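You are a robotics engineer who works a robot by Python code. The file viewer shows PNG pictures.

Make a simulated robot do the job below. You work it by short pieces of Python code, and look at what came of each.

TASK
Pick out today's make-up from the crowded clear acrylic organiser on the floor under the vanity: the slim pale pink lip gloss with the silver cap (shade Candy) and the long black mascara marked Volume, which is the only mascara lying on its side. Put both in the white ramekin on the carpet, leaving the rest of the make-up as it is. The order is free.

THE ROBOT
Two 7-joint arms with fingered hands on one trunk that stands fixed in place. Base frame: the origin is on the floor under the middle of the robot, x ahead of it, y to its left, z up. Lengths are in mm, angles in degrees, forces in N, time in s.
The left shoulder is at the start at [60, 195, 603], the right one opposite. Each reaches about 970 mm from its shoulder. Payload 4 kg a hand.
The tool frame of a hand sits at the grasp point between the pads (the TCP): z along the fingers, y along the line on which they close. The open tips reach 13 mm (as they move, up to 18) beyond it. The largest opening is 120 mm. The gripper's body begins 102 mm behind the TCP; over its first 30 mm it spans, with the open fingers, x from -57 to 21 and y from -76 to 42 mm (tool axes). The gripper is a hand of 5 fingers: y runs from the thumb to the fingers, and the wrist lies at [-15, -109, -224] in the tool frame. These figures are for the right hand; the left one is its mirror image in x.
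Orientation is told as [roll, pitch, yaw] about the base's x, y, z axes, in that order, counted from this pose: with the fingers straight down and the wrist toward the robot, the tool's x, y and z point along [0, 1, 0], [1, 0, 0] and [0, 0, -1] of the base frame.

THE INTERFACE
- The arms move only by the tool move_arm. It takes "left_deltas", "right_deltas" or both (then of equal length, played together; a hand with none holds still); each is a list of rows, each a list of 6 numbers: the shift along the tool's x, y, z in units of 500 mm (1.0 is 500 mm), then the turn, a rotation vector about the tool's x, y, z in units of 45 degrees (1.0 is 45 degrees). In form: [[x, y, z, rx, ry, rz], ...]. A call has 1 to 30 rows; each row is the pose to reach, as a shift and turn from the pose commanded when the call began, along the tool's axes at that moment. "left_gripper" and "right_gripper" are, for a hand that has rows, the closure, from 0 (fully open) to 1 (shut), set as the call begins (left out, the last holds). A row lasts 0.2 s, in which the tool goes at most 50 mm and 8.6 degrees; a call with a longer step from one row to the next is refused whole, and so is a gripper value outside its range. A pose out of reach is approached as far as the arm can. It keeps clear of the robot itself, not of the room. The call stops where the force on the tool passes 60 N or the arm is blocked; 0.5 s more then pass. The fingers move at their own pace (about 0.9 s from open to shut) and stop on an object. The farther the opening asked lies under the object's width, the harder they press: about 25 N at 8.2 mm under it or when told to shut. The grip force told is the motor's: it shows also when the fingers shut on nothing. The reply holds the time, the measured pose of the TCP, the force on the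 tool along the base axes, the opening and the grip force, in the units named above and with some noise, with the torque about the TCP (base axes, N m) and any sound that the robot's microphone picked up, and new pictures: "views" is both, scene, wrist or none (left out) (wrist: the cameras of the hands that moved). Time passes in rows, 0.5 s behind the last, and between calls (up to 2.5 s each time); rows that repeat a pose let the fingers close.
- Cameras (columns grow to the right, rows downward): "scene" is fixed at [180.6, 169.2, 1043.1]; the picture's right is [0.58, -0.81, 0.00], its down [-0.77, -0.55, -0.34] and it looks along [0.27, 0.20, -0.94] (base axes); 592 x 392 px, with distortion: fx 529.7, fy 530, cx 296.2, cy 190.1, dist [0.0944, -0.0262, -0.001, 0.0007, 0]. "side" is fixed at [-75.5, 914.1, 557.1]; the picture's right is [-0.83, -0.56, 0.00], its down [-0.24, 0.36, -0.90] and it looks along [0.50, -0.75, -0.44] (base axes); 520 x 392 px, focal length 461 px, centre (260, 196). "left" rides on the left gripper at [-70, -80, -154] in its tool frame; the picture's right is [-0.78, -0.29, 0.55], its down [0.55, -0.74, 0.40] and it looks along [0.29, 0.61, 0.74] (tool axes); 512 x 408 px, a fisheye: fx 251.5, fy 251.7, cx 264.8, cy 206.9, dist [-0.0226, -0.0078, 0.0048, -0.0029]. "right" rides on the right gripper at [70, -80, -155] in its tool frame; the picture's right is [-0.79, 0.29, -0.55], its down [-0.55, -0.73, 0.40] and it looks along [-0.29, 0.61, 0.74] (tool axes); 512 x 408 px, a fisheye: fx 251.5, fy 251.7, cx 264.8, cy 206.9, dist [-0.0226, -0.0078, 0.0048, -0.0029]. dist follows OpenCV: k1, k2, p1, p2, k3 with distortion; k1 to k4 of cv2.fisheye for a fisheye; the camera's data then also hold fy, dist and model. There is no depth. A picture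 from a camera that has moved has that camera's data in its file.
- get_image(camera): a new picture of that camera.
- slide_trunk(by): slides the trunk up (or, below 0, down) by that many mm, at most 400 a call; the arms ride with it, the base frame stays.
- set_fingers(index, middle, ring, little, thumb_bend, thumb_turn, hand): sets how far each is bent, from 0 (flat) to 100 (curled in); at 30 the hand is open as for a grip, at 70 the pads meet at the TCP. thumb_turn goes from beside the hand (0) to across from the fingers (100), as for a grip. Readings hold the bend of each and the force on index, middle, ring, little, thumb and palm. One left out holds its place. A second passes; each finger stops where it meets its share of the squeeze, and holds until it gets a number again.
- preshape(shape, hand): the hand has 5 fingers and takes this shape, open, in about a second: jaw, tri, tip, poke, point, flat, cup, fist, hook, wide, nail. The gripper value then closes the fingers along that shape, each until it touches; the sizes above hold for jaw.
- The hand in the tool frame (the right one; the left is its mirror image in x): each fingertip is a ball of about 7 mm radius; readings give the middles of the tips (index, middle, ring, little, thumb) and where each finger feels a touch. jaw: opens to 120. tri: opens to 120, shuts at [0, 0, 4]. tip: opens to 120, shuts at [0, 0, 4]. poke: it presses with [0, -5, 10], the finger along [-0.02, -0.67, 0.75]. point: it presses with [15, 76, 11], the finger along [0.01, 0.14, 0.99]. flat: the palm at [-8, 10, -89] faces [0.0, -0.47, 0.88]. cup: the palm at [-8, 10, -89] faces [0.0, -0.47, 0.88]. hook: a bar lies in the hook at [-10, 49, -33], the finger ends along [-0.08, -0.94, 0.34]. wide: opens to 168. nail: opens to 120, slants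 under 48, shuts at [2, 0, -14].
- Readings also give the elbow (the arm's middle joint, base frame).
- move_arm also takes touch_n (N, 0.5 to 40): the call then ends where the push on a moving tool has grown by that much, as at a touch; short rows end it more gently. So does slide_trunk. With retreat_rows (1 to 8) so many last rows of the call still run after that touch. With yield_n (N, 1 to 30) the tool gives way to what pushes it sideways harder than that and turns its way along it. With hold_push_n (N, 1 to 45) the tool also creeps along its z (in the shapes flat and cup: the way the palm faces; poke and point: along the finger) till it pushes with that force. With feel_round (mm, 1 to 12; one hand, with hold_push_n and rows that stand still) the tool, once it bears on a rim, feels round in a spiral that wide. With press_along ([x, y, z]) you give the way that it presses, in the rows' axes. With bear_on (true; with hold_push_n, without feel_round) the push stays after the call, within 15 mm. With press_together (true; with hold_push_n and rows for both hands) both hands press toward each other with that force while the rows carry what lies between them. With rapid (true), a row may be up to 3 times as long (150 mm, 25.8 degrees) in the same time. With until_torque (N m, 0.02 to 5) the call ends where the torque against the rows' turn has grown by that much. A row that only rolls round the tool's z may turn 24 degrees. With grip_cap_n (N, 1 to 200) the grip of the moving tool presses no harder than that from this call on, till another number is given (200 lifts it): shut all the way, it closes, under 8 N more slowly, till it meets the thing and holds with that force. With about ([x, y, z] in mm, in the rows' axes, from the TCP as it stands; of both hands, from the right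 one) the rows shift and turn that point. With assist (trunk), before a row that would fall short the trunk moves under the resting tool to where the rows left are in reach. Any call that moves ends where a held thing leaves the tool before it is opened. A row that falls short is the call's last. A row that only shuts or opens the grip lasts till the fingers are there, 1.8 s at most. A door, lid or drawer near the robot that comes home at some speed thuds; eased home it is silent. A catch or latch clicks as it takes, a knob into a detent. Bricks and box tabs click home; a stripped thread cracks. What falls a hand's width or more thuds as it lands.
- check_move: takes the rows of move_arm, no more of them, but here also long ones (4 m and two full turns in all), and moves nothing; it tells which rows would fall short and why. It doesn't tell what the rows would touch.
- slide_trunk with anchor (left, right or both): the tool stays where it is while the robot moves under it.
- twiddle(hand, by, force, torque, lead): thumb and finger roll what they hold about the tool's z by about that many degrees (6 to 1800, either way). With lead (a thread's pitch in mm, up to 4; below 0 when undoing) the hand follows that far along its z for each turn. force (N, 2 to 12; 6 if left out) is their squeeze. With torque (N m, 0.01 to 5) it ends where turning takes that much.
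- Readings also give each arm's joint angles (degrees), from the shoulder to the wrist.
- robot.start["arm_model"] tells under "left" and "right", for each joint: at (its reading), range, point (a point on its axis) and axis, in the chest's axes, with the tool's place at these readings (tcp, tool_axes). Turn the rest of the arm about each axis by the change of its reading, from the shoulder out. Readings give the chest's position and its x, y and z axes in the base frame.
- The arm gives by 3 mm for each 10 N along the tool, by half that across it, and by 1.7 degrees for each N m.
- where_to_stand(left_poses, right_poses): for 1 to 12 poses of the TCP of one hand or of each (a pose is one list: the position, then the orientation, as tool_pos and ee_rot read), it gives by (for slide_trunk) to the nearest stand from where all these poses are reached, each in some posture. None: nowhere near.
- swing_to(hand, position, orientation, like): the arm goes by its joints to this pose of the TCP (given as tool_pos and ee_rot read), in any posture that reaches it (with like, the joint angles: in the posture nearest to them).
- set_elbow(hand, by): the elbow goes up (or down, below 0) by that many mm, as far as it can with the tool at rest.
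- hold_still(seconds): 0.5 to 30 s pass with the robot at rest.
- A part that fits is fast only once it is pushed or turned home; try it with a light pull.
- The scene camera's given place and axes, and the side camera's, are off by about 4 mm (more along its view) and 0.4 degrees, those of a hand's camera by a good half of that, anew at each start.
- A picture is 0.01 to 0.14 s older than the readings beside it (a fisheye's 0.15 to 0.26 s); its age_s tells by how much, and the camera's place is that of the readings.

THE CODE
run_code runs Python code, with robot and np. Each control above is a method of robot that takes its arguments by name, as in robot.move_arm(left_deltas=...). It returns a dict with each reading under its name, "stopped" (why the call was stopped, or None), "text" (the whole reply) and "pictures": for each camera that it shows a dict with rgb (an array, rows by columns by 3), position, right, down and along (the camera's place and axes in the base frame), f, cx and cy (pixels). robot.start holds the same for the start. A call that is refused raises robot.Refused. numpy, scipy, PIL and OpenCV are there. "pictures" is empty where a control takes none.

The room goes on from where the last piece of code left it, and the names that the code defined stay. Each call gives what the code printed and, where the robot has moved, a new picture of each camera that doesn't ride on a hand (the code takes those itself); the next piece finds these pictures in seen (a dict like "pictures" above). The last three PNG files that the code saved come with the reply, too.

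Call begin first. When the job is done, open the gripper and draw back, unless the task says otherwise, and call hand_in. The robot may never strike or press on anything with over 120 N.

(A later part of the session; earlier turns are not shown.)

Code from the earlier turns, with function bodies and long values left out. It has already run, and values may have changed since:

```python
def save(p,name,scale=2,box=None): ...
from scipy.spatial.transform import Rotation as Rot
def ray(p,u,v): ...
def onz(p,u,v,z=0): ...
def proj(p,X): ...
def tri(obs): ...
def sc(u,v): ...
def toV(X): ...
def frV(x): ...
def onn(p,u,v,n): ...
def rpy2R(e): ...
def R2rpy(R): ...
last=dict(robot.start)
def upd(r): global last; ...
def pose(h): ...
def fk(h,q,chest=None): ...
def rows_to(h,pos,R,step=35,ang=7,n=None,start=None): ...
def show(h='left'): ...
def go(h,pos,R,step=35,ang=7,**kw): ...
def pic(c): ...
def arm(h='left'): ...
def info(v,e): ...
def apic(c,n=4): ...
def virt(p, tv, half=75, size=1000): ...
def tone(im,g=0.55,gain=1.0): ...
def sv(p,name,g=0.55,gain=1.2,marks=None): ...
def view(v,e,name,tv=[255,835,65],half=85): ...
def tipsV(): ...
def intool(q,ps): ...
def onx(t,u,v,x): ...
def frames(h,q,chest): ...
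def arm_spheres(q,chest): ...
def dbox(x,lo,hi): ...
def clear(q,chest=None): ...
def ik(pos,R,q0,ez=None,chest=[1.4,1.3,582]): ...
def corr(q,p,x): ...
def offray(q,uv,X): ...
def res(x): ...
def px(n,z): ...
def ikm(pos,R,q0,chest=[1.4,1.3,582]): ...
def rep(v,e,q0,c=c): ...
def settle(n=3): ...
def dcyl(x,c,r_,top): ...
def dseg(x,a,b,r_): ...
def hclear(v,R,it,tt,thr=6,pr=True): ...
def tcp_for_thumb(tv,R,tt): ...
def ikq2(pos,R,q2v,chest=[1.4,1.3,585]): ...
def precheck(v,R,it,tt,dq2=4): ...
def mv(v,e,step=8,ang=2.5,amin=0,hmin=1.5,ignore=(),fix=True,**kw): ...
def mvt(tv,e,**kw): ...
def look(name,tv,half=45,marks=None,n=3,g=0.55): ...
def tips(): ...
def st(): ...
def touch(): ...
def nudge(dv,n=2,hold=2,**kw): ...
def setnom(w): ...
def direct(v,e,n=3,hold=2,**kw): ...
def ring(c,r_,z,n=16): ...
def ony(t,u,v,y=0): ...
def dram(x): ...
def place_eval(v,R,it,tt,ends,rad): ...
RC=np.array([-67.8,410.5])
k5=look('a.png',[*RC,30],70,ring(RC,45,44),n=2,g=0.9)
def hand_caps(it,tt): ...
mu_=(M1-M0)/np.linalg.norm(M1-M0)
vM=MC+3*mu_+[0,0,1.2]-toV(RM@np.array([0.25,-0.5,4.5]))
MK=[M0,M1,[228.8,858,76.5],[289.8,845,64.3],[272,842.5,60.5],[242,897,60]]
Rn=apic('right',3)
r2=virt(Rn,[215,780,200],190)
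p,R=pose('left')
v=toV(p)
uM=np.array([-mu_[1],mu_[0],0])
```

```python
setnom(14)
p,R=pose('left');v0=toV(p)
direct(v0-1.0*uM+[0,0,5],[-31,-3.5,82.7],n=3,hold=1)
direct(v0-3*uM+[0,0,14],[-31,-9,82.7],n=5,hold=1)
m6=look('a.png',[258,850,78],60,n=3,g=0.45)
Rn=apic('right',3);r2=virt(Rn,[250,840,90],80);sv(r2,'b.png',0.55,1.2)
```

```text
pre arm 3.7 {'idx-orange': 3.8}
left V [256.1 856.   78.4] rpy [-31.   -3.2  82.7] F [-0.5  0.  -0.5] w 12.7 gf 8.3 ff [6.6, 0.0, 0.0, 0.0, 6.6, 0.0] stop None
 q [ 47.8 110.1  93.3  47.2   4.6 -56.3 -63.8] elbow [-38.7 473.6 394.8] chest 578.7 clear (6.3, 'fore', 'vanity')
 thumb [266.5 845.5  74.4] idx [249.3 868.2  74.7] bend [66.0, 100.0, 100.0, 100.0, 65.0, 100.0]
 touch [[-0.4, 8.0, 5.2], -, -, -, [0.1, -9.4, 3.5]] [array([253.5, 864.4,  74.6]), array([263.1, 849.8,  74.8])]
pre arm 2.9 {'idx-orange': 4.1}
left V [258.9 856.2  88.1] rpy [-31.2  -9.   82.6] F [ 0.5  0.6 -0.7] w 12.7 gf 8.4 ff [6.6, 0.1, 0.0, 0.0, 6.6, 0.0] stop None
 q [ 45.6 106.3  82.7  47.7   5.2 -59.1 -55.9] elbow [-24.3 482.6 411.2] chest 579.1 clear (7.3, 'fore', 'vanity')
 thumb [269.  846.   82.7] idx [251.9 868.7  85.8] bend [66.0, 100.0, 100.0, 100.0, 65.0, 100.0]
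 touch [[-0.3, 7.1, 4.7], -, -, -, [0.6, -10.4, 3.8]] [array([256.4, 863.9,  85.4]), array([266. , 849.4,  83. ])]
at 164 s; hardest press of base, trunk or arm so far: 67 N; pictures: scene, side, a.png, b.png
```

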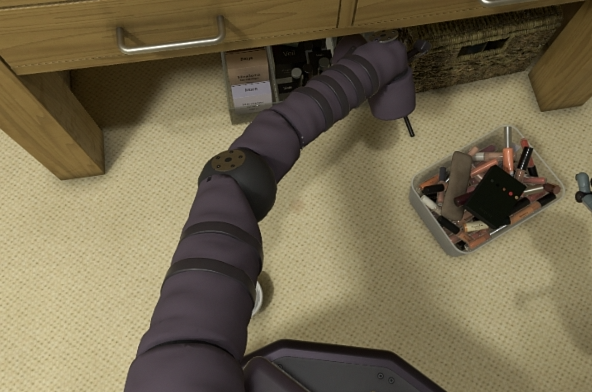

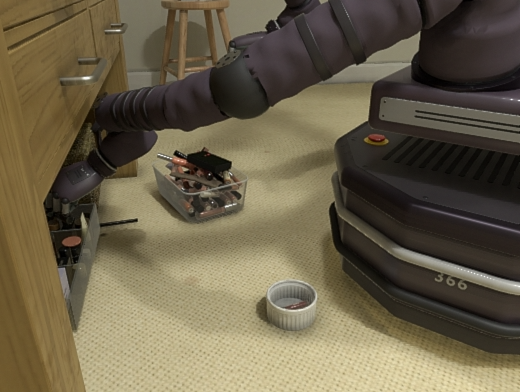

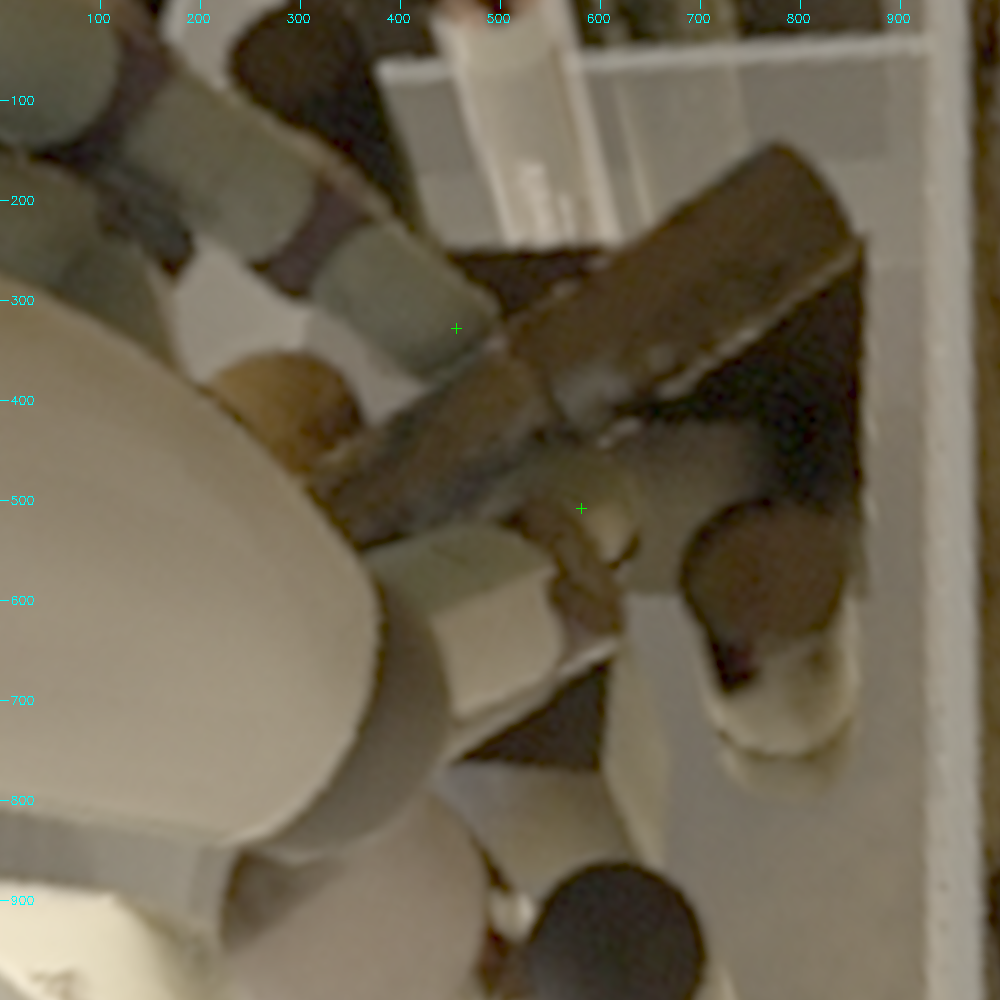

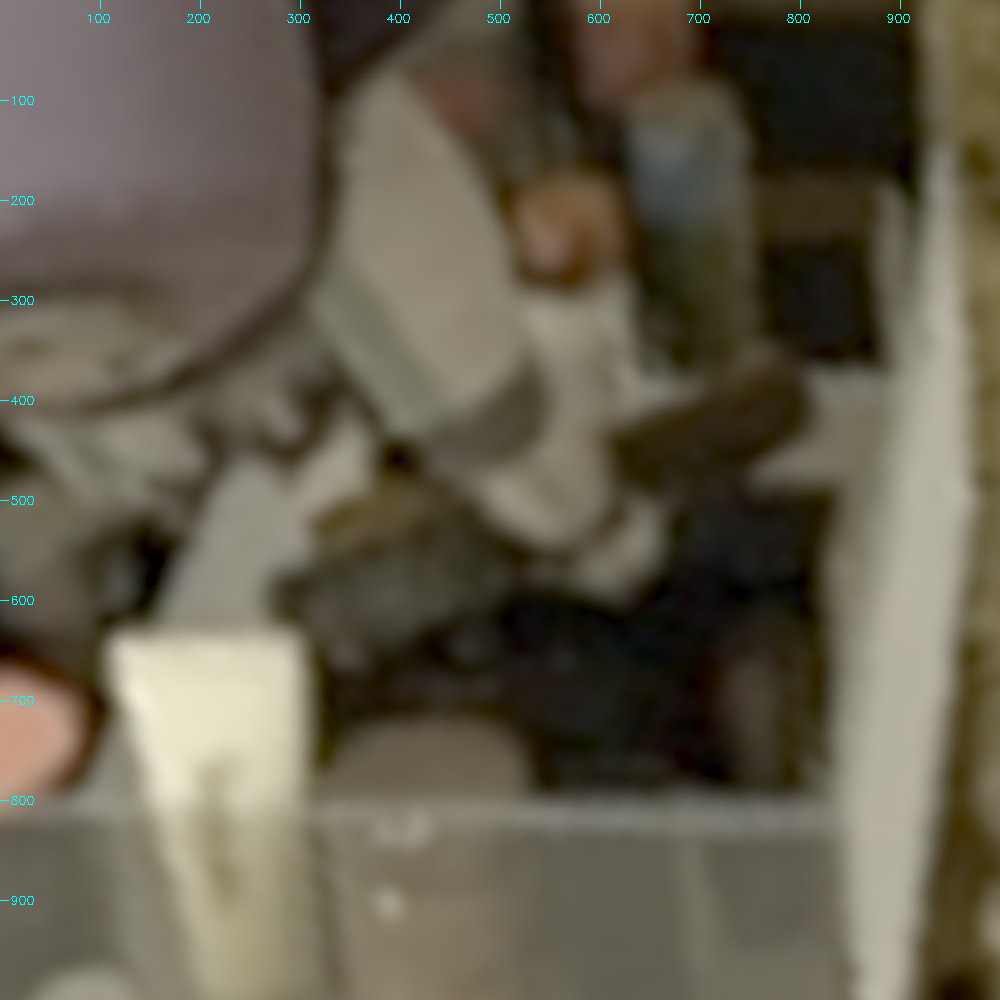

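```python
upd(robot.set_elbow(hand='left',by=-30))
direct([263,850,104],[-31,-17,82.7],n=5,hold=0)
direct([267,840,122],[-31,-24,82.7],n=5,hold=0)
direct([268,770,130],[-31,-22,80],n=7,hold=0)
go('left',frV([200,660,160]),rpy2R([-22,-15,55]),step=18,ang=4);st();touch()
upd(robot.hold_still(seconds=0.5))
p,R=pose('left')
m7=look('a.png',toV(p),65,n=4,g=0.5)
Rn=apic('right',4);r3=virt(Rn,toV(p),70);sv(r3,'b.png',0.5,1.2)
Dn=apic('side',4);d4=virt(Dn,toV(p),80);sv(d4,'c.png',0.6,1.2);P7=(p,R)
```

```text
pre arm 10.2 {}
left V [263.2 850.6 103.2] rpy [-31.2 -17.3  82.7] F [ 0.  -0.1 -0.1] w 14.0 gf 8.5 ff [6.4, 0.0, 0.0, 0.0, 6.5, 0.0] stop None
 q [ 46.  108.7  83.9  53.2  -6.  -66.4 -55. ] elbow [-24.1 476.8 397.8] chest 579.3 clear (23.0, 'fore', 'vanity')
 thumb [272.4 840.9  95.6] idx [256.1 863.3 103. ] bend [66.0, 100.0, 100.0, 100.0, 64.0, 100.0]
 touch [[-0.1, 7.3, 4.9], -, -, -, [0.8, -10.4, 2.8]] [array([260.2, 858.7, 101.4]), array([269.4, 843.9,  97.4])]
pre arm 24.6 {}
left V [267.4 839.1 123.6] rpy [-30.9 -23.6  82.8] F [-0.1 -1.1 -1. ] w 14.0 gf 8.2 ff [6.5, 0.0, 0.1, 0.0, 6.7, 0.0] stop None
 q [ 44.4 106.1  76.5  56.7  -6.5 -73.5 -51.2] elbow [-18.1 480.1 406.5] chest 579.1 clear (36.0, 'disc', 'vanity')
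 thumb [276.1 830.1 114.6] idx [260.3 851.6 125. ] bend [66.0, 100.0, 100.0, 100.0, 64.0, 100.0]
 touch [[-0.1, 7.8, 5.5], -, -, -, [0.3, -10.3, 3.0]] [array([264.2, 848. , 122.4]), array([273.6, 833.2, 117. ])]
pre arm 42.8 {}
left V [267.9 769.6 128.8] rpy [-31.1 -21.8  80.1] F [-0.1  0.  -0.4] w 14.0 gf 8.5 ff [6.4, 0.0, 0.0, 0.0, 6.6, 0.0] stop None
 q [ 51.7 104.5  71.1  76.1  -4.9 -82.9 -49.4] elbow [-66.  484.9 406. ] chest 579.1 clear (61.7, 'flange', 'tub')
 thumb [276.3 760.  120.2] idx [261.4 782.5 129.7] bend [66.0, 100.0, 100.0, 100.0, 64.0, 100.0]
 touch [[0.3, 8.1, 4.8], -, -, -, [1.2, -9.9, 3.3]] [array([264.4, 778.3, 127.8]), array([273. , 763.5, 121.9])]
left V [200.4 660.4 160.5] rpy [-21.7 -15.1  54.7] F [-0.1  0.9 -0.1] w 14.6 gf 8.3 ff [6.8, 0.0, 0.0, 0.0, 6.9, 0.0] stop None
 q [ 71.4  89.1  64.6 111.4   8.6 -76.2 -61.7] elbow [-205.5  493.   459.9] chest 579.9 clear (88.9, 'fore', 'h1')
 touch [[-1.1, 8.3, 3.8], -, -, -, [0.1, -10.1, 3.0]] [array([201.3, 669.5, 159.6]), array([202.9, 651.7, 155.1])]
at 172 s; hardest press of base, trunk or arm so far: 67 N; pictures: scene, side, a.png, b.png, c.png
```

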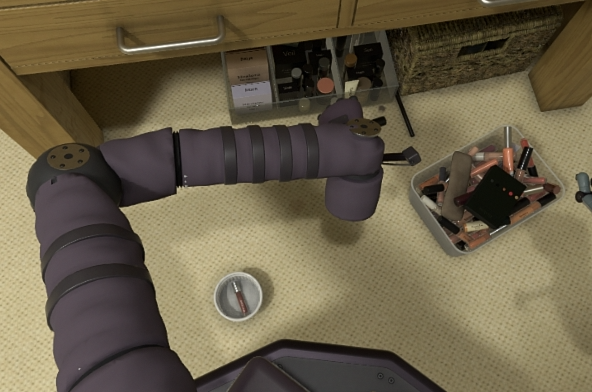

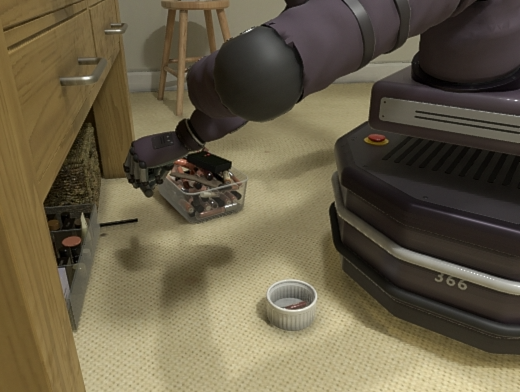

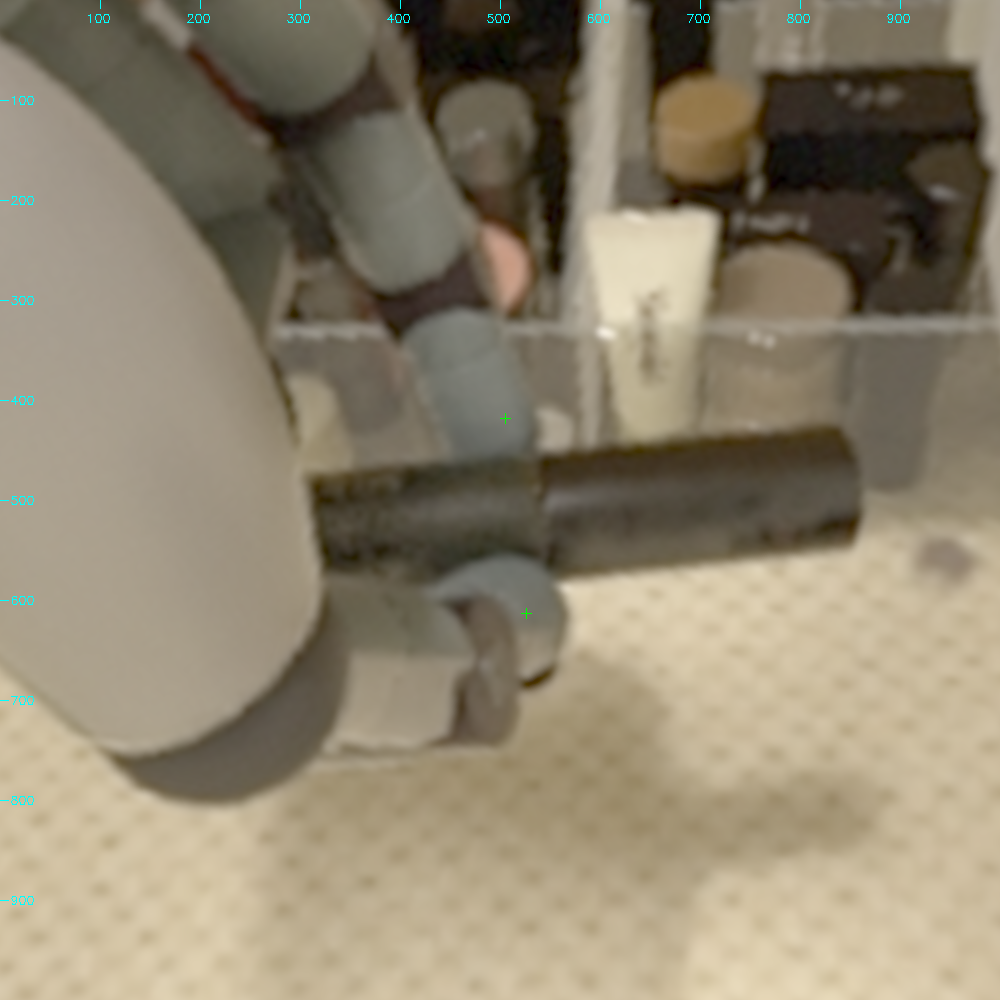

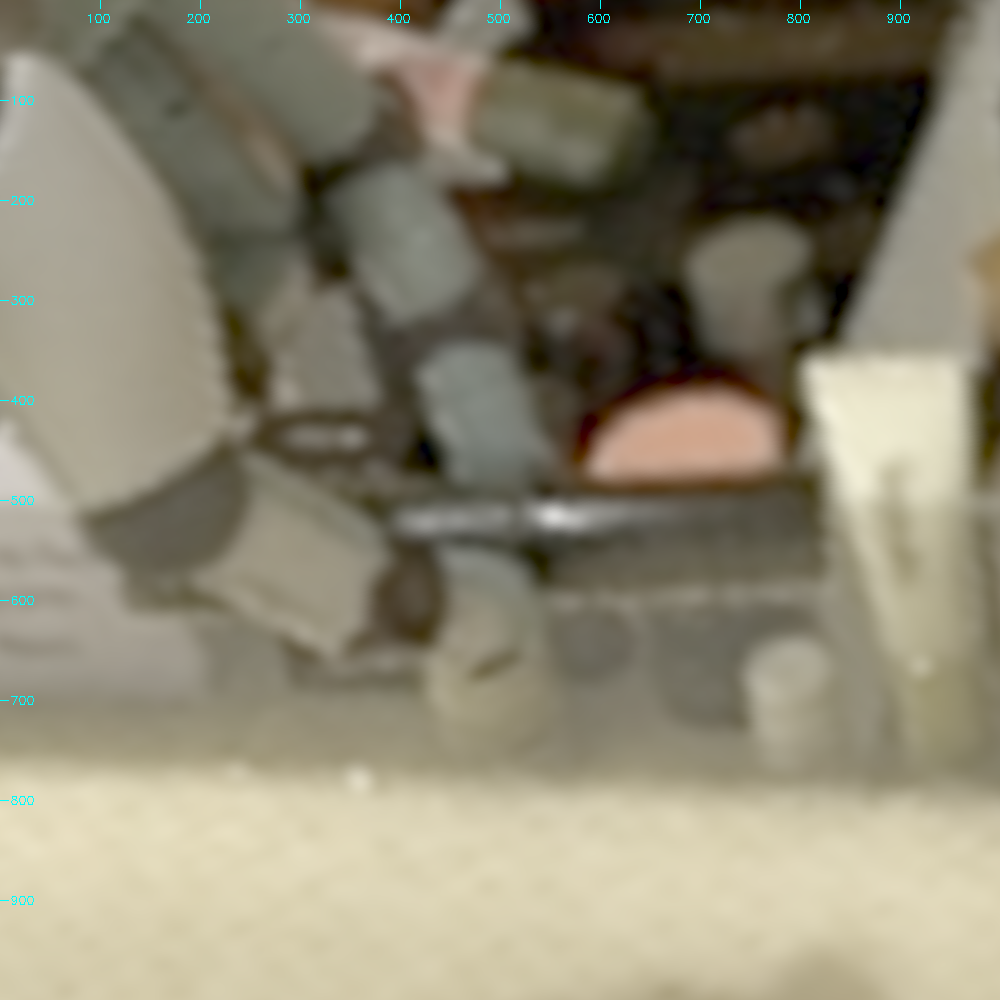

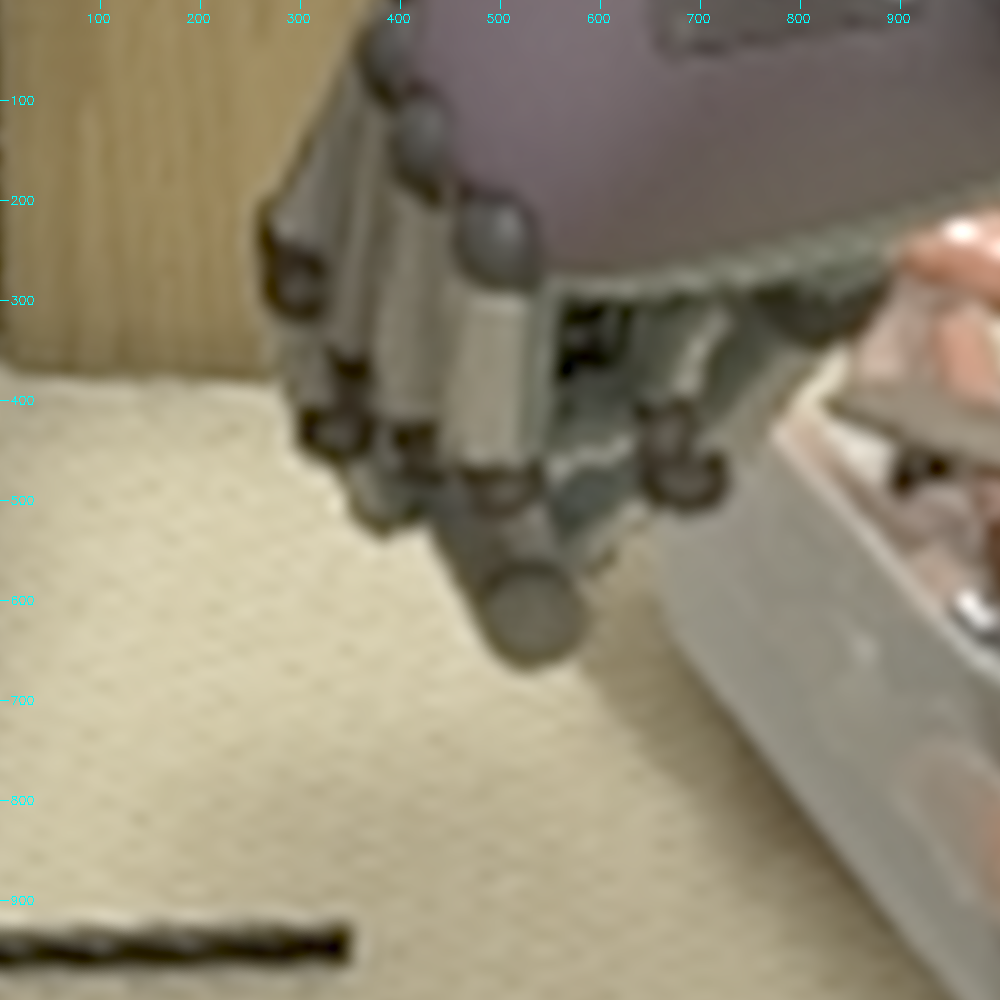

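```python
tm=intool(m7,P7);tr=intool(r3,P7);td=intool(d4,P7)
print('cap end',tri([(tm,850,485),(tr,828,535)]),ony(tm,850,485,-1),'mid',ony(tm,520,520,-1),ony(tm,330,530,-1))
GA,GB=toV(onz(k5,450,290,12)),toV(onz(k5,550,760,12));print(GA,GB,np.linalg.norm(GA-GB))
print('rim',toV(onz(k5,508,490,44)))
for yaw in (-70,-80,-90):
    e=[0,-3,yaw];v=[-64,416,40]
    rows=[]
    print(e,robot.check_move(left_deltas=rows_to('left',frV([50,540,150]),rpy2R([-5,-3,0]),n=1)+rows_to('left',frV([-40,450,130]),rpy2R(e),n=1)+rows_to('left',frV(v),rpy2R(e),n=1))['text'].split('\n')[0])
    q,er,m=ikm(frV(v),rpy2R(e),[90,60,35,130,0,0,-110],[1.4,1.3,587]);print(q.round(),er,m)
```

```text
cap end (array([-38.6,  -1.7,  26.6]), array([2., 2.])) [-40.3  -1.   24.7] mid [-0.1 -1.   5.6] [21. -1. -8.]
[-72.2 445.3  12. ] [-58.6 374.3  12. ] 72.29596116283469
rim [-68.6 409.7  44. ]
[0, -3, -70] every row is in reach
[  82.   63.   26.  117.  -17.   14. -123.] 0.0011801053905378038 29.574597068728593
[0, -3, -80] every row is in reach
[  76.   63.   23.  116.  -17.   19. -127.] 0.00012696903959764956 31.464489212407415
[0, -3, -90] every row is in reach
[  72.   63.   21.  114.  -21.   24. -129.] 0.00015134139104457868 32.63658468624894
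at 172 s; hardest press of base, trunk or arm so far: 67 N; pictures: scene, side
```

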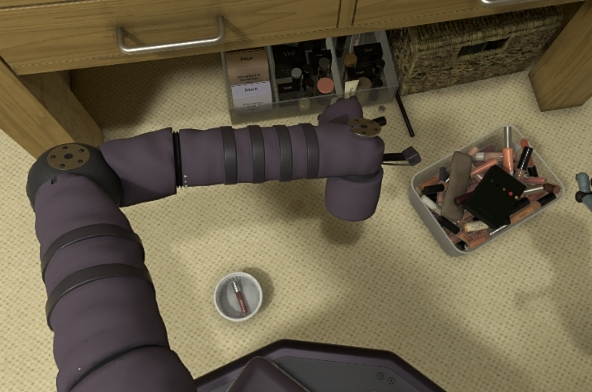

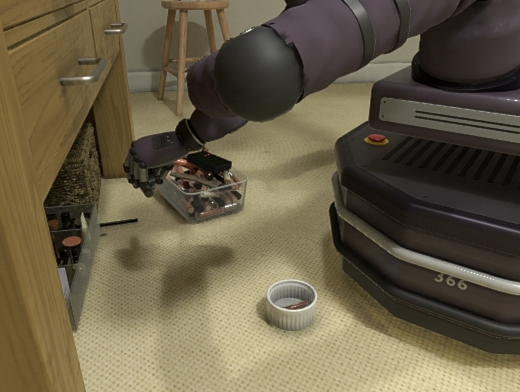

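```python
go('left',frV([90,560,160]),rpy2R([-8,-5,10]),step=18,ang=4);st()
go('left',frV([-20,470,140]),rpy2R([-3,-3,-40]),step=18,ang=4);st()
go('left',frV([-58,422,115]),rpy2R([0,-3,-88]),step=15,ang=4);st();touch()
upd(robot.hold_still(seconds=0.5))
p,R=pose('left');P8=(p,R)
m8=look('a.png',[*RC,55],85,ring(RC,45,44),n=3,g=0.7)
Dn=apic('side',4);d5=virt(Dn,toV(p)-[0,0,25],90);sv(d5,'b.png',0.6,1.2)
Sn=apic('scene',4);s5=virt(Sn,toV(p),90);sv(s5,'c.png',0.6,1.2)
```

```text
left V [ 89.4 560.3 160.7] rpy [-8.  -5.3 10. ] F [ 0.5  0.2 -0.7] w 14.6 gf 8.4 ff [6.8, 0.1, 0.1, 0.0, 6.8, 0.0] stop None
 q [ 81.5  62.1  52.  124.7  21.3 -36.4 -84.1] elbow [-283.1  477.9  614.9] chest 586.9 clear (101.9, 'fore', 'h1b')
left V [-20.5 468.4 139.8] rpy [ -3.3  -2.8 -39.9] F [-0.1 -0.8 -0.1] w 14.6 gf 8.1 ff [6.8, 0.1, 0.1, 0.1, 6.8, 0.0] stop None
 q [  86.2   50.5   38.5  128.3   -4.5    2.4 -100.4] elbow [-306.   450.9  676.8] chest 587.0 clear (123.2, 'fore', 'h1')
left V [-57.8 422.9 113.6] rpy [  0.   -2.8 -88.2] F [-0.1  0.4  0.4] w 14.7 gf 7.9 ff [6.4, 0.1, 0.0, 0.1, 6.7, 0.1] stop None
 q [  77.6   52.5   29.7  124.6  -25.9   25.5 -118.3] elbow [-273.7  474.2  671.3] chest 589.3 clear (116.3, 'fore', 'h1')
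 touch [[-1.3, 7.8, 3.2], -, -, -, [-1.2, -9.7, 2.8]] [array([-52.9, 416.5, 110.8]), array([-65.6, 428.6, 110.3])]
at 182 s; hardest press of base, trunk or arm so far: 67 N; pictures: scene, side, a.png, b.png, c.png
```

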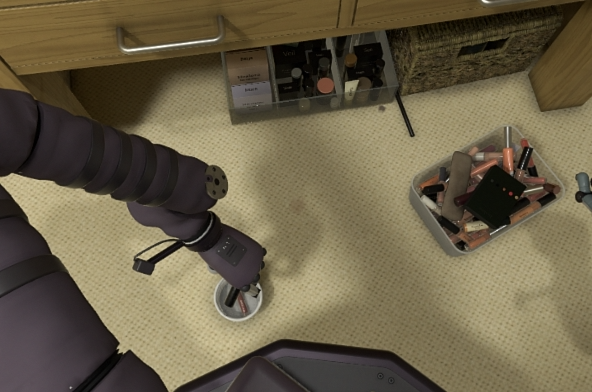

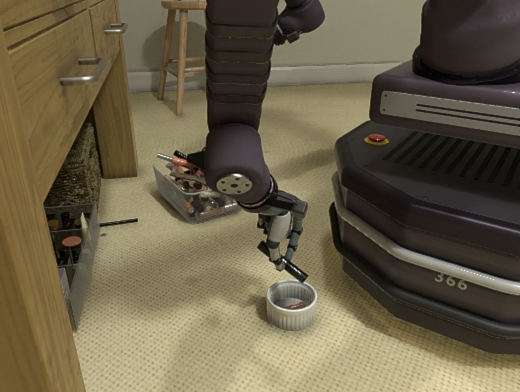

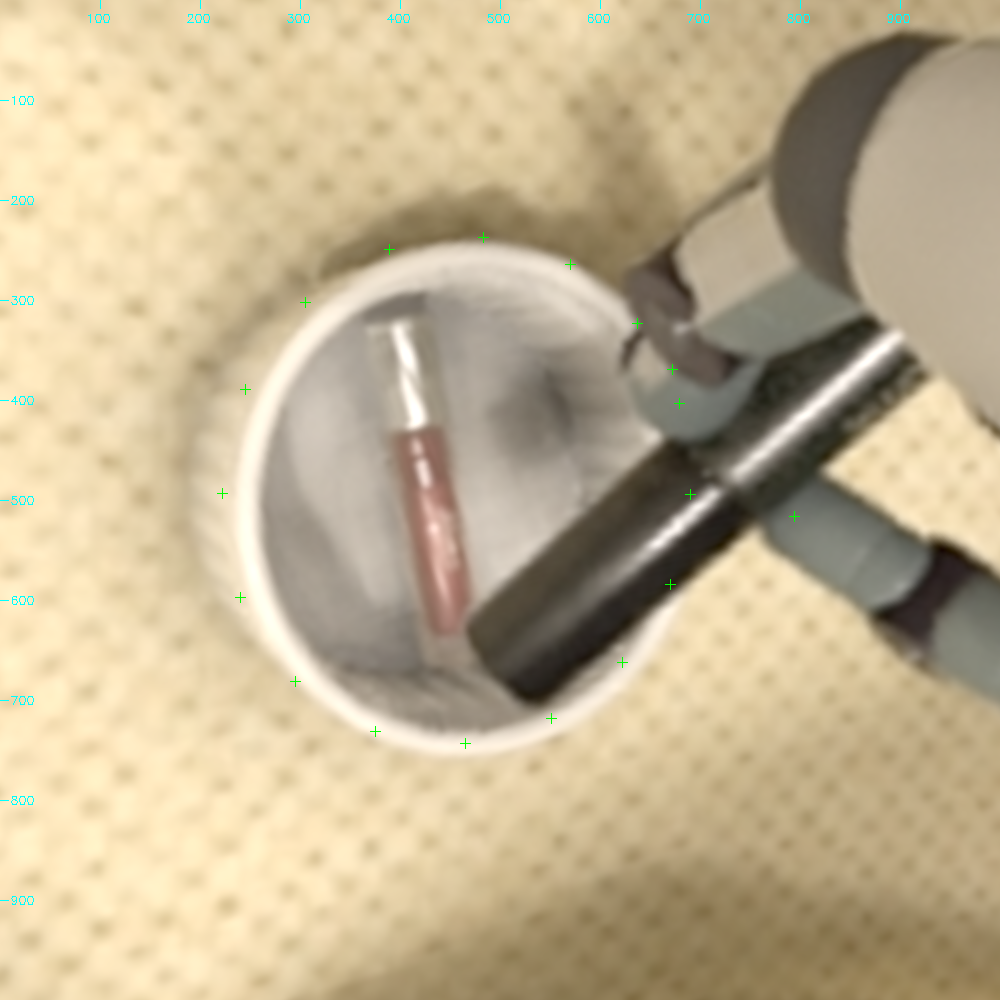

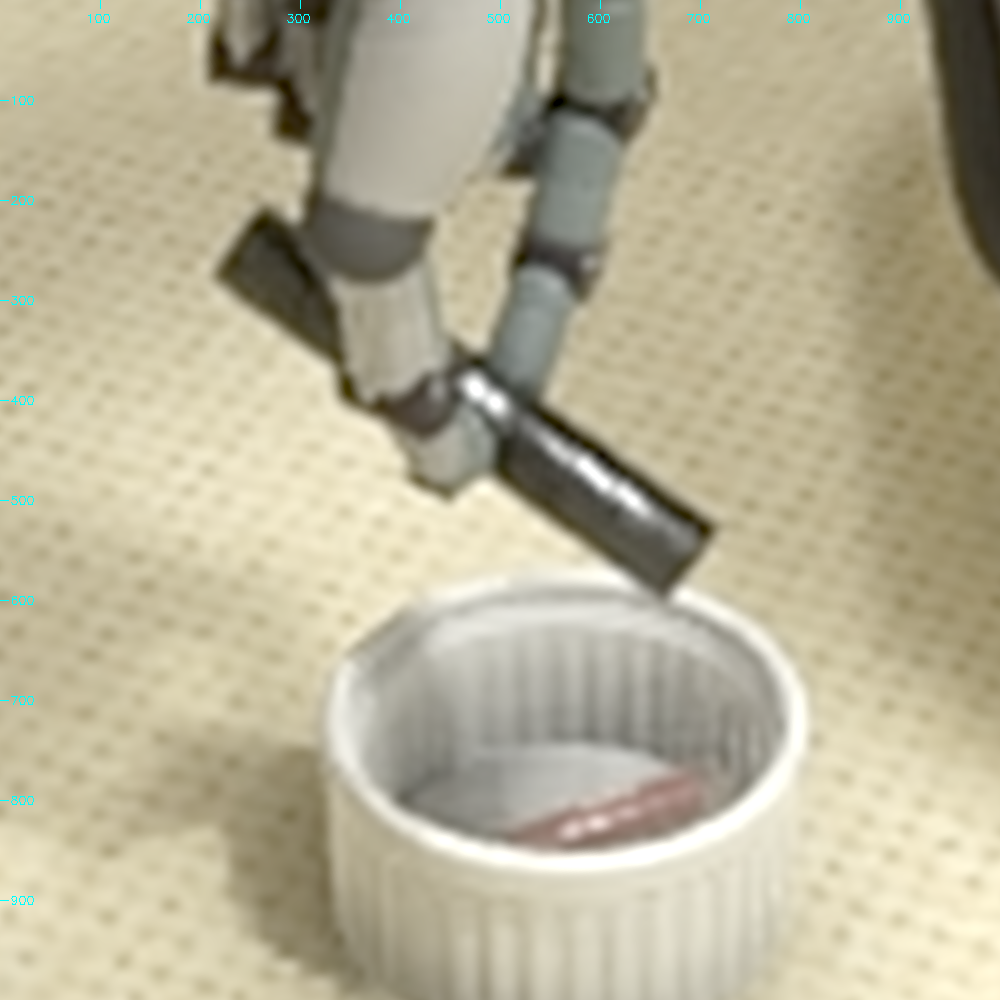

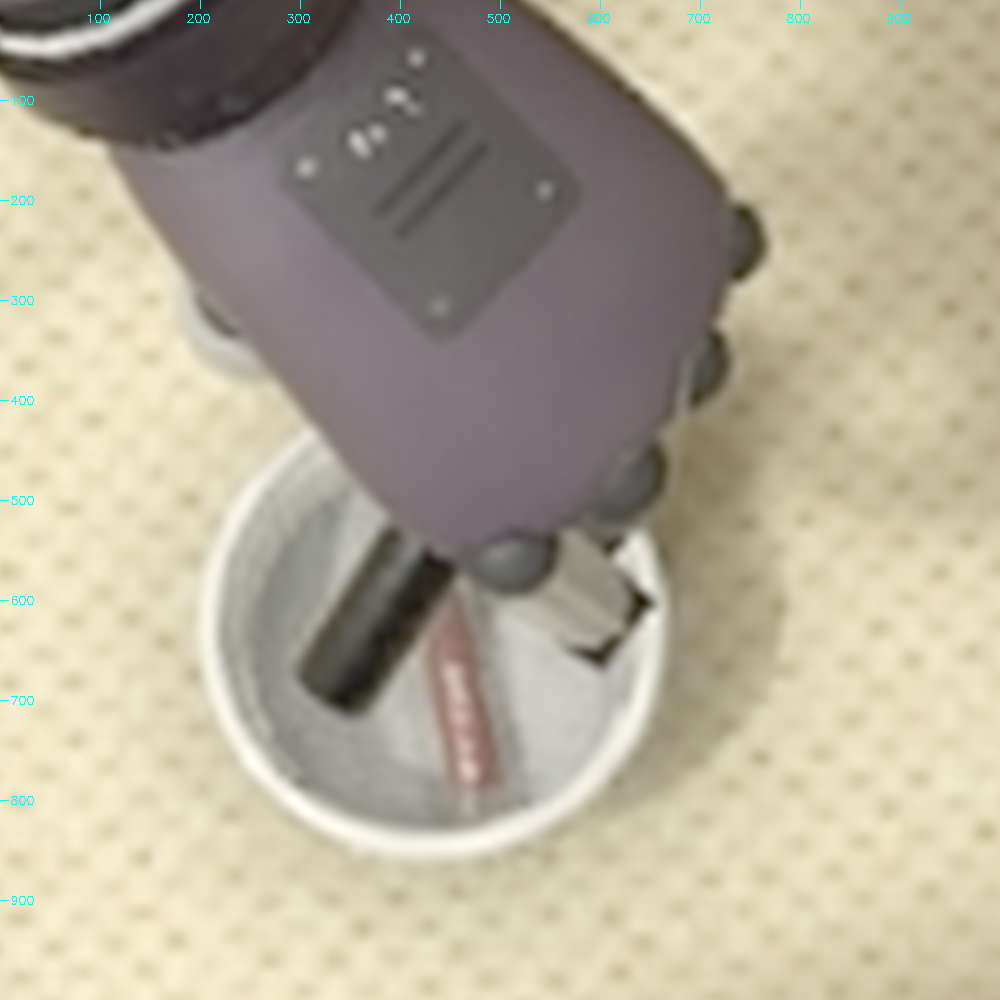

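```python
t5=intool(d5,P8);t8=intool(m8,P8);ts=intool(s5,P8)
off=proj(t5,[[0.1,-14.9,3.6]])[0]-np.array([455,445]);print(off)
print('cap',tri([(t5,690+off[0],563+off[1]),(t8,503,665)]),ony(t5,690+off[0],563+off[1],-1),ony(t8,503,665,-1))
print('body',ony(t5,240+off[0],243+off[1],-1),ony(t8,900,345,-1))
print('rim',toV(onz(m8,468,497,44)),toV(onz(d5,567+off[0],720+off[1],44)))
GA,GB=toV(onz(m8,403,320,12)),toV(onz(m8,452,672,12));print(GA,GB)
ME=[np.array([-39.5,-1,27.]),np.array([48.5,-1,-24.])]
RC=np.array([-68.0,410.0])
def dram(x):
    r_=np.hypot(*(x[:2]-RC));z=x[2];ri=38 if z<34 else 38+min(z-34,6)*0.5
    return min(np.hypot(max(ri-r_,r_-45,0),max(z-44,0)),z-6)
setnom(20)
for roll in (0,3,-2):
    R=rpy2R([roll,-3,-88]);xh=toV(Rot.from_euler('z',-88,degrees=True).apply([0,1,0]))
    for offx in (8,10,12):
        for z in (48,44,42,40):
            v=np.r_[RC,z]+offx*xh;o,a,b=place_eval(v,R,*tips(),ME,8.2)
            dg=min(dseg(a+(b-a)*s_,GA,GB,6.2)-8.2 for s_ in np.linspace(0,1,30))
            print(roll,offx,z,{k:float(o[k]) for k in ('idx','thumb','item')},'gloss',round(dg,1),a,b)
```

```text
[4.1 0.4]
cap (array([-38.3,   5.1,  30.2]), array([2.2, 2.2])) [-39.   -1.   25.9] [-42.8  -1.   13.5]
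body [ 51.   -1.  -15.1] [ 17.2  -1.  -15.3]
rim [-68.9 410.   44. ] [-68.1 412.1  44. ]
[-70.1 441.9  12. ] [-57.1 371.3  12. ]
0 8 48 {'idx': 7.6, 'thumb': 8.4, 'item': 2.4} gloss 9.9 [-89.2 386.7  21. ] [-31.1 452.9  71.9]
0 8 44 {'idx': 5.7, 'thumb': 6.8, 'item': 2.4} gloss 6.7 [-89.2 386.7  17. ] [-31.1 452.9  67.9]
0 8 42 {'idx': 4.1, 'thumb': 6.5, 'item': 1.9} gloss 5.1 [-89.2 386.7  15. ] [-31.1 452.9  65.9]
0 8 40 {'idx': 2.7, 'thumb': 5.3, 'item': -0.1} gloss 3.5 [-89.2 386.7  13. ] [-31.1 452.9  63.9]
0 10 48 {'idx': 6.9, 'thumb': 7.7, 'item': 4.4} gloss 9.0 [-87.8 388.1  21. ] [-29.8 454.3  71.9]
0 10 44 {'idx': 5.5, 'thumb': 6.0, 'item': 3.9} gloss 5.7 [-87.8 388.1  17. ] [-29.8 454.3  67.9]
0 10 42 {'idx': 3.8, 'thumb': 5.8, 'item': 1.9} gloss 4.1 [-87.8 388.1  15. ] [-29.8 454.3  65.9]
0 10 40 {'idx': 2.3, 'thumb': 4.8, 'item': -0.1} gloss 2.5 [-87.8 388.1  13. ] [-29.8 454.3  63.9]
0 12 48 {'idx': 6.2, 'thumb': 7.0, 'item': 6.4} gloss 8.0 [-86.5 389.6  21. ] [-28.4 455.8  71.9]
0 12 44 {'idx': 4.7, 'thumb': 5.1, 'item': 2.7} gloss 4.8 [-86.5 389.6  17. ] [-28.4 455.8  67.9]
0 12 42 {'idx': 3.5, 'thumb': 4.9, 'item': 1.5} gloss 3.2 [-86.5 389.6  15. ] [-28.4 455.8  65.9]
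0 12 40 {'idx': 2.0, 'thumb': 4.3, 'item': -0.1} gloss 1.6 [-86.5 389.6  13. ] [-28.4 455.8  63.9]
3 8 48 {'idx': 7.7, 'thumb': 8.6, 'item': 3.5} gloss 8.6 [-88.1 387.7  19. ] [-32.1 452.   74.4]
3 8 44 {'idx': 5.7, 'thumb': 6.9, 'item': 2.1} gloss 5.5 [-88.1 387.7  15. ] [-32.1 452.   70.4]
3 8 42 {'idx': 4.1, 'thumb': 6.6, 'item': 0.1} gloss 3.9 [-88.1 387.7  13. ] [-32.1 452.   68.4]
3 8 40 {'idx': 2.6, 'thumb': 5.5, 'item': -1.9} gloss 2.4 [-88.1 387.7  11. ] [-32.1 452.   66.4]
3 10 48 {'idx': 7.1, 'thumb': 7.9, 'item': 5.5} gloss 7.5 [-86.7 389.1  19. ] [-30.7 453.4  74.4]
3 10 44 {'idx': 5.4, 'thumb': 6.1, 'item': 2.1} gloss 4.4 [-86.7 389.1  15. ] [-30.7 453.4  70.4]
3 10 42 {'idx': 3.8, 'thumb': 5.9, 'item': 0.1} gloss 2.9 [-86.7 389.1  13. ] [-30.7 453.4  68.4]
3 10 40 {'idx': 2.4, 'thumb': 5.0, 'item': -1.9} gloss 1.4 [-86.7 389.1  11. ] [-30.7 453.4  66.4]
3 12 48 {'idx': 6.3, 'thumb': 7.2, 'item': 6.1} gloss 6.5 [-85.4 390.6  19. ] [-29.4 454.9  74.4]
3 12 44 {'idx': 4.7, 'thumb': 5.2, 'item': 2.1} gloss 3.4 [-85.4 390.6  15. ] [-29.4 454.9  70.4]
3 12 42 {'idx': 3.5, 'thumb': 5.0, 'item': 0.1} gloss 1.9 [-85.4 390.6  13. ] [-29.4 454.9  68.4]
3 12 40 {'idx': 2.0, 'thumb': 4.5, 'item': -1.9} gloss 0.4 [-85.4 390.6  11. ] [-29.4 454.9  66.4]
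-2 8 48 {'idx': 7.5, 'thumb': 8.2, 'item': 1.7} gloss 10.8 [-89.9 386.1  22.4] [-30.5 453.4  70.2]
-2 8 44 {'idx': 5.7, 'thumb': 6.7, 'item': 1.7} gloss 7.4 [-89.9 386.1  18.4] [-30.5 453.4  66.2]
-2 8 42 {'idx': 4.1, 'thumb': 6.4, 'item': 1.7} gloss 5.8 [-89.9 386.1  16.4] [-30.5 453.4  64.2]
-2 8 40 {'idx': 2.6, 'thumb': 5.2, 'item': 0.7} gloss 4.1 [-89.9 386.1  14.4] [-30.5 453.4  62.2]
-2 10 48 {'idx': 6.9, 'thumb': 7.6, 'item': 3.7} gloss 9.9 [-88.5 387.5  22.4] [-29.1 454.9  70.2]
-2 10 44 {'idx': 5.5, 'thumb': 5.9, 'item': 3.7} gloss 6.6 [-88.5 387.5  18.4] [-29.1 454.9  66.2]
-2 10 42 {'idx': 3.8, 'thumb': 5.8, 'item': 2.7} gloss 4.9 [-88.5 387.5  16.4] [-29.1 454.9  64.2]
-2 10 40 {'idx': 2.3, 'thumb': 4.7, 'item': 0.7} gloss 3.3 [-88.5 387.5  14.4] [-29.1 454.9  62.2]
-2 12 48 {'idx': 6.1, 'thumb': 6.8, 'item': 5.5} gloss 9.0 [-87.1 389.   22.4] [-27.8 456.3  70.2]
-2 12 44 {'idx': 4.7, 'thumb': 5.0, 'item': 1.9} gloss 5.6 [-87.1 389.   18.4] [-27.8 456.3  66.2]
-2 12 42 {'idx': 3.5, 'thumb': 4.9, 'item': 1.4} gloss 4.0 [-87.1 389.   16.4] [-27.8 456.3  64.2]
-2 12 40 {'idx': 1.9, 'thumb': 4.2, 'item': 1.1} gloss 2.3 [-87.1 389.   14.4] [-27.8 456.3  62.2]
at 182 s; hardest press of base, trunk or arm so far: 67 N; pictures: none, as the robot has not moved
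```

```python
ME=[ony(t5,690+off[0],563+off[1],4.5),ony(t5,240+off[0],243+off[1],-7.5)];print(ME,np.linalg.norm(ME[0]-ME[1]))
eQ=[0,-3,-94];RQ=rpy2R(eQ);vQ=np.r_[RC,42]+7.5*xh
print(place_eval(vQ,RQ,*tips(),ME,8.2))
go('left',frV(vQ+2*xh+[0,0,40]),RQ,step=10,ang=3)
go('left',frV(vQ+1*xh+[0,0,12]),RQ,step=5,touch_n=2.5);touch();st()
m9=look('a.png',[*RC,35],70,ring(RC,45,44),n=2,g=0.8)
Dn=apic('side',3);d6=virt(Dn,[*RC,45],80);sv(d6,'b.png',0.7,1.1)
```

```text
[array([-36.2,   4.5,  30.8]), array([ 46.8,  -7.5, -20.4])] 98.28381886576322
({'idx': np.float64(4.7), 'thumb': np.float64(6.0), 'mid': np.float64(26.0), 'ring': np.float64(33.1), 'lit': np.float64(43.9), 'item': np.float64(-1.6)}, array([-86.2, 387.1,  11.5]), array([-33.2, 452.6,  62. ]))
left V [-61.2 418.1  82.2] rpy [  0.2  -3.  -93.7] F [-0.9 -0.1 -0.6] w 12.6 gf 7.9 ff [6.5, 0.0, 0.0, 0.1, 6.3, 0.1] stop None
left V [-62.1 416.2  53.4] rpy [  0.1  -3.2 -94. ] F [ 0.2 -0.4  0. ] w 12.6 gf 8.0 ff [6.4, 0.0, 0.1, 0.0, 6.3, 0.0] stop None
 touch [[-1.0, 8.1, 5.1], -, -, -, [0.1, -9.4, 4.2]] [array([-57.3, 409.2,  48.8]), array([-68. , 423.2,  48.7])]
 q [  74.5   61.6   24.5  117.7  -32.1   25.9 -120.8] elbow [-262.7  496.9  612.3] chest 589.3 clear (109.6, 'fore', 'h1')
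at 185 s; hardest press of base, trunk or arm so far: 67 N; pictures: scene, side, a.png, b.png
```

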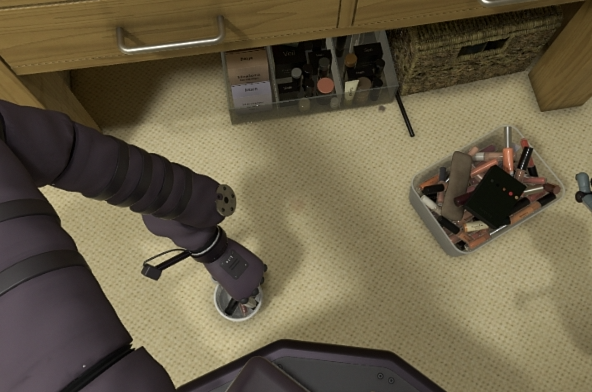

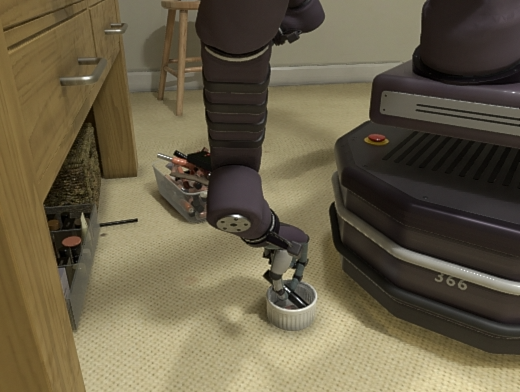

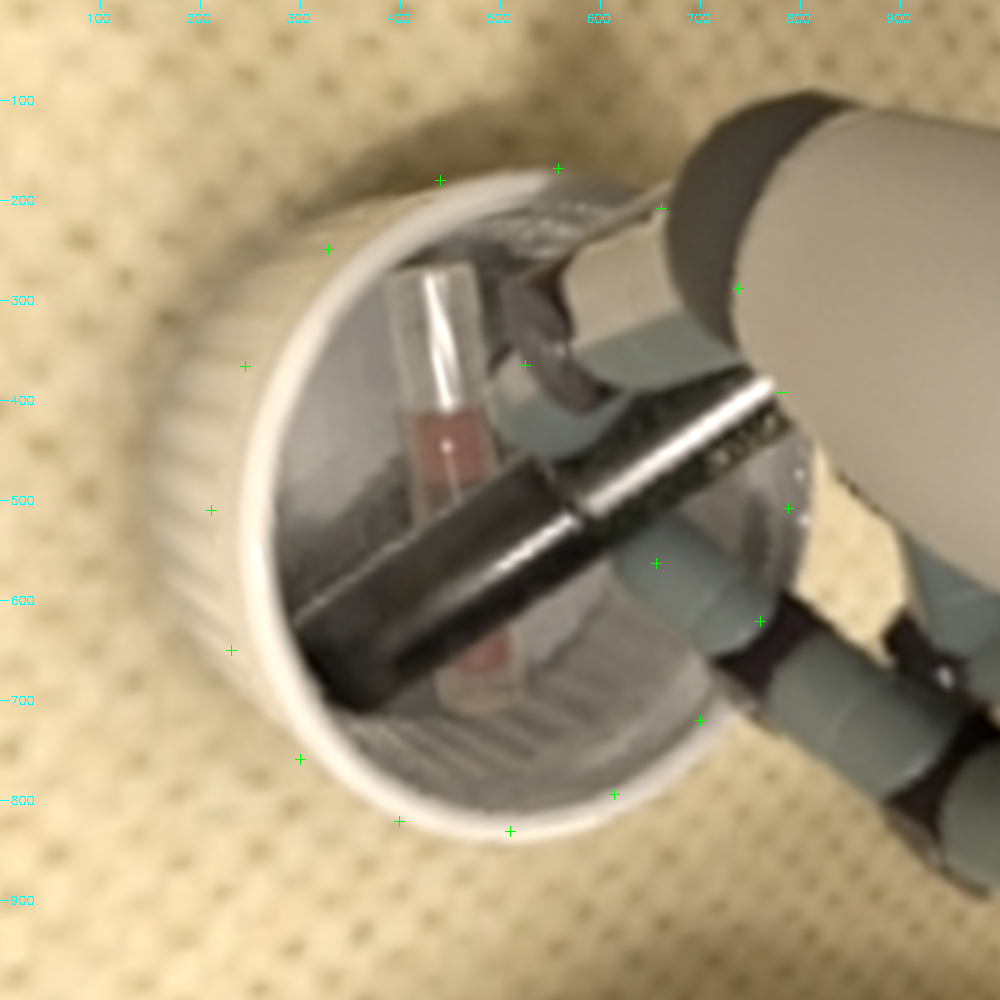

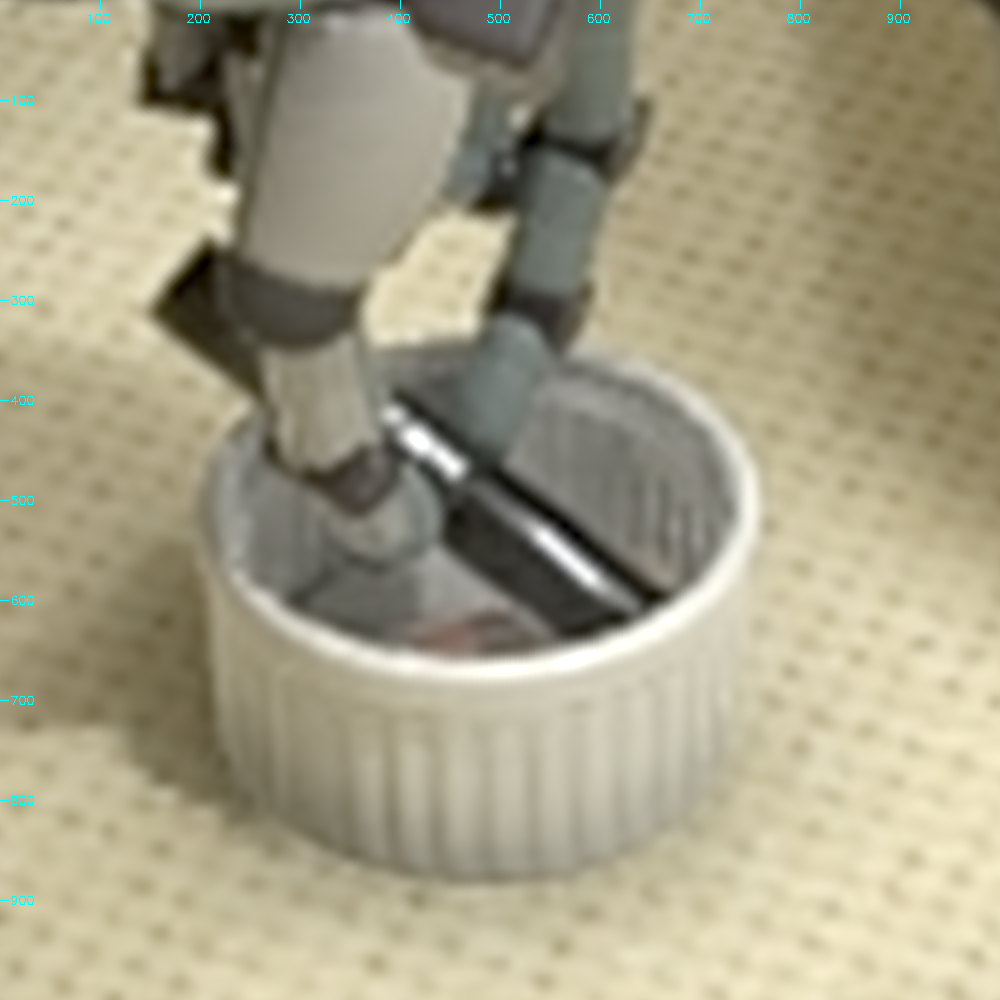

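```python
go('left',frV(vQ-0.5*xh+[0.5,0,-3]),RQ,step=2,touch_n=1.5);touch()
upd(robot.hold_still(seconds=0.5));show();print(last.get('left_mean force'))
m10=look('a.png',[*RC,35],70,n=2,g=0.8)
Dn=apic('side',3);d6=virt(Dn,[*RC,45],80);sv(d6,'b.png',0.7,1.1)
```

```text
left V [-63.5 414.8  43.2] rpy [  0.1  -3.2 -94. ] F [0.4 0.3 0.7] w 14.8 gf 8.0 ff [7.3, 0.0, 0.1, 0.1, 7.2, 0.2] stop stopped in row 8 (left hand): the force on the tool changed by as much as was asked; the commanded pose now lies on the row's line, as far along as the tool got
 touch [[-1.2, 8.1, 4.3], -, -, -, [0.1, -9.7, 2.5]] [array([-58.9, 407.7,  39.4]), array([-69.7, 422.1,  40.2])]
left V [-63.5 414.8  43.2] rpy [  0.1  -3.2 -94. ] F [ 0.6 -0.3 -0.1] w 14.8 gf 8.2 ff [7.2, 0.0, 0.0, 0.0, 7.4, 0.1] stop None
[-0.09, 0.51, 0.06]
at 188 s; hardest press of base, trunk or arm so far: 67 N; pictures: scene, side, a.png, b.png
```

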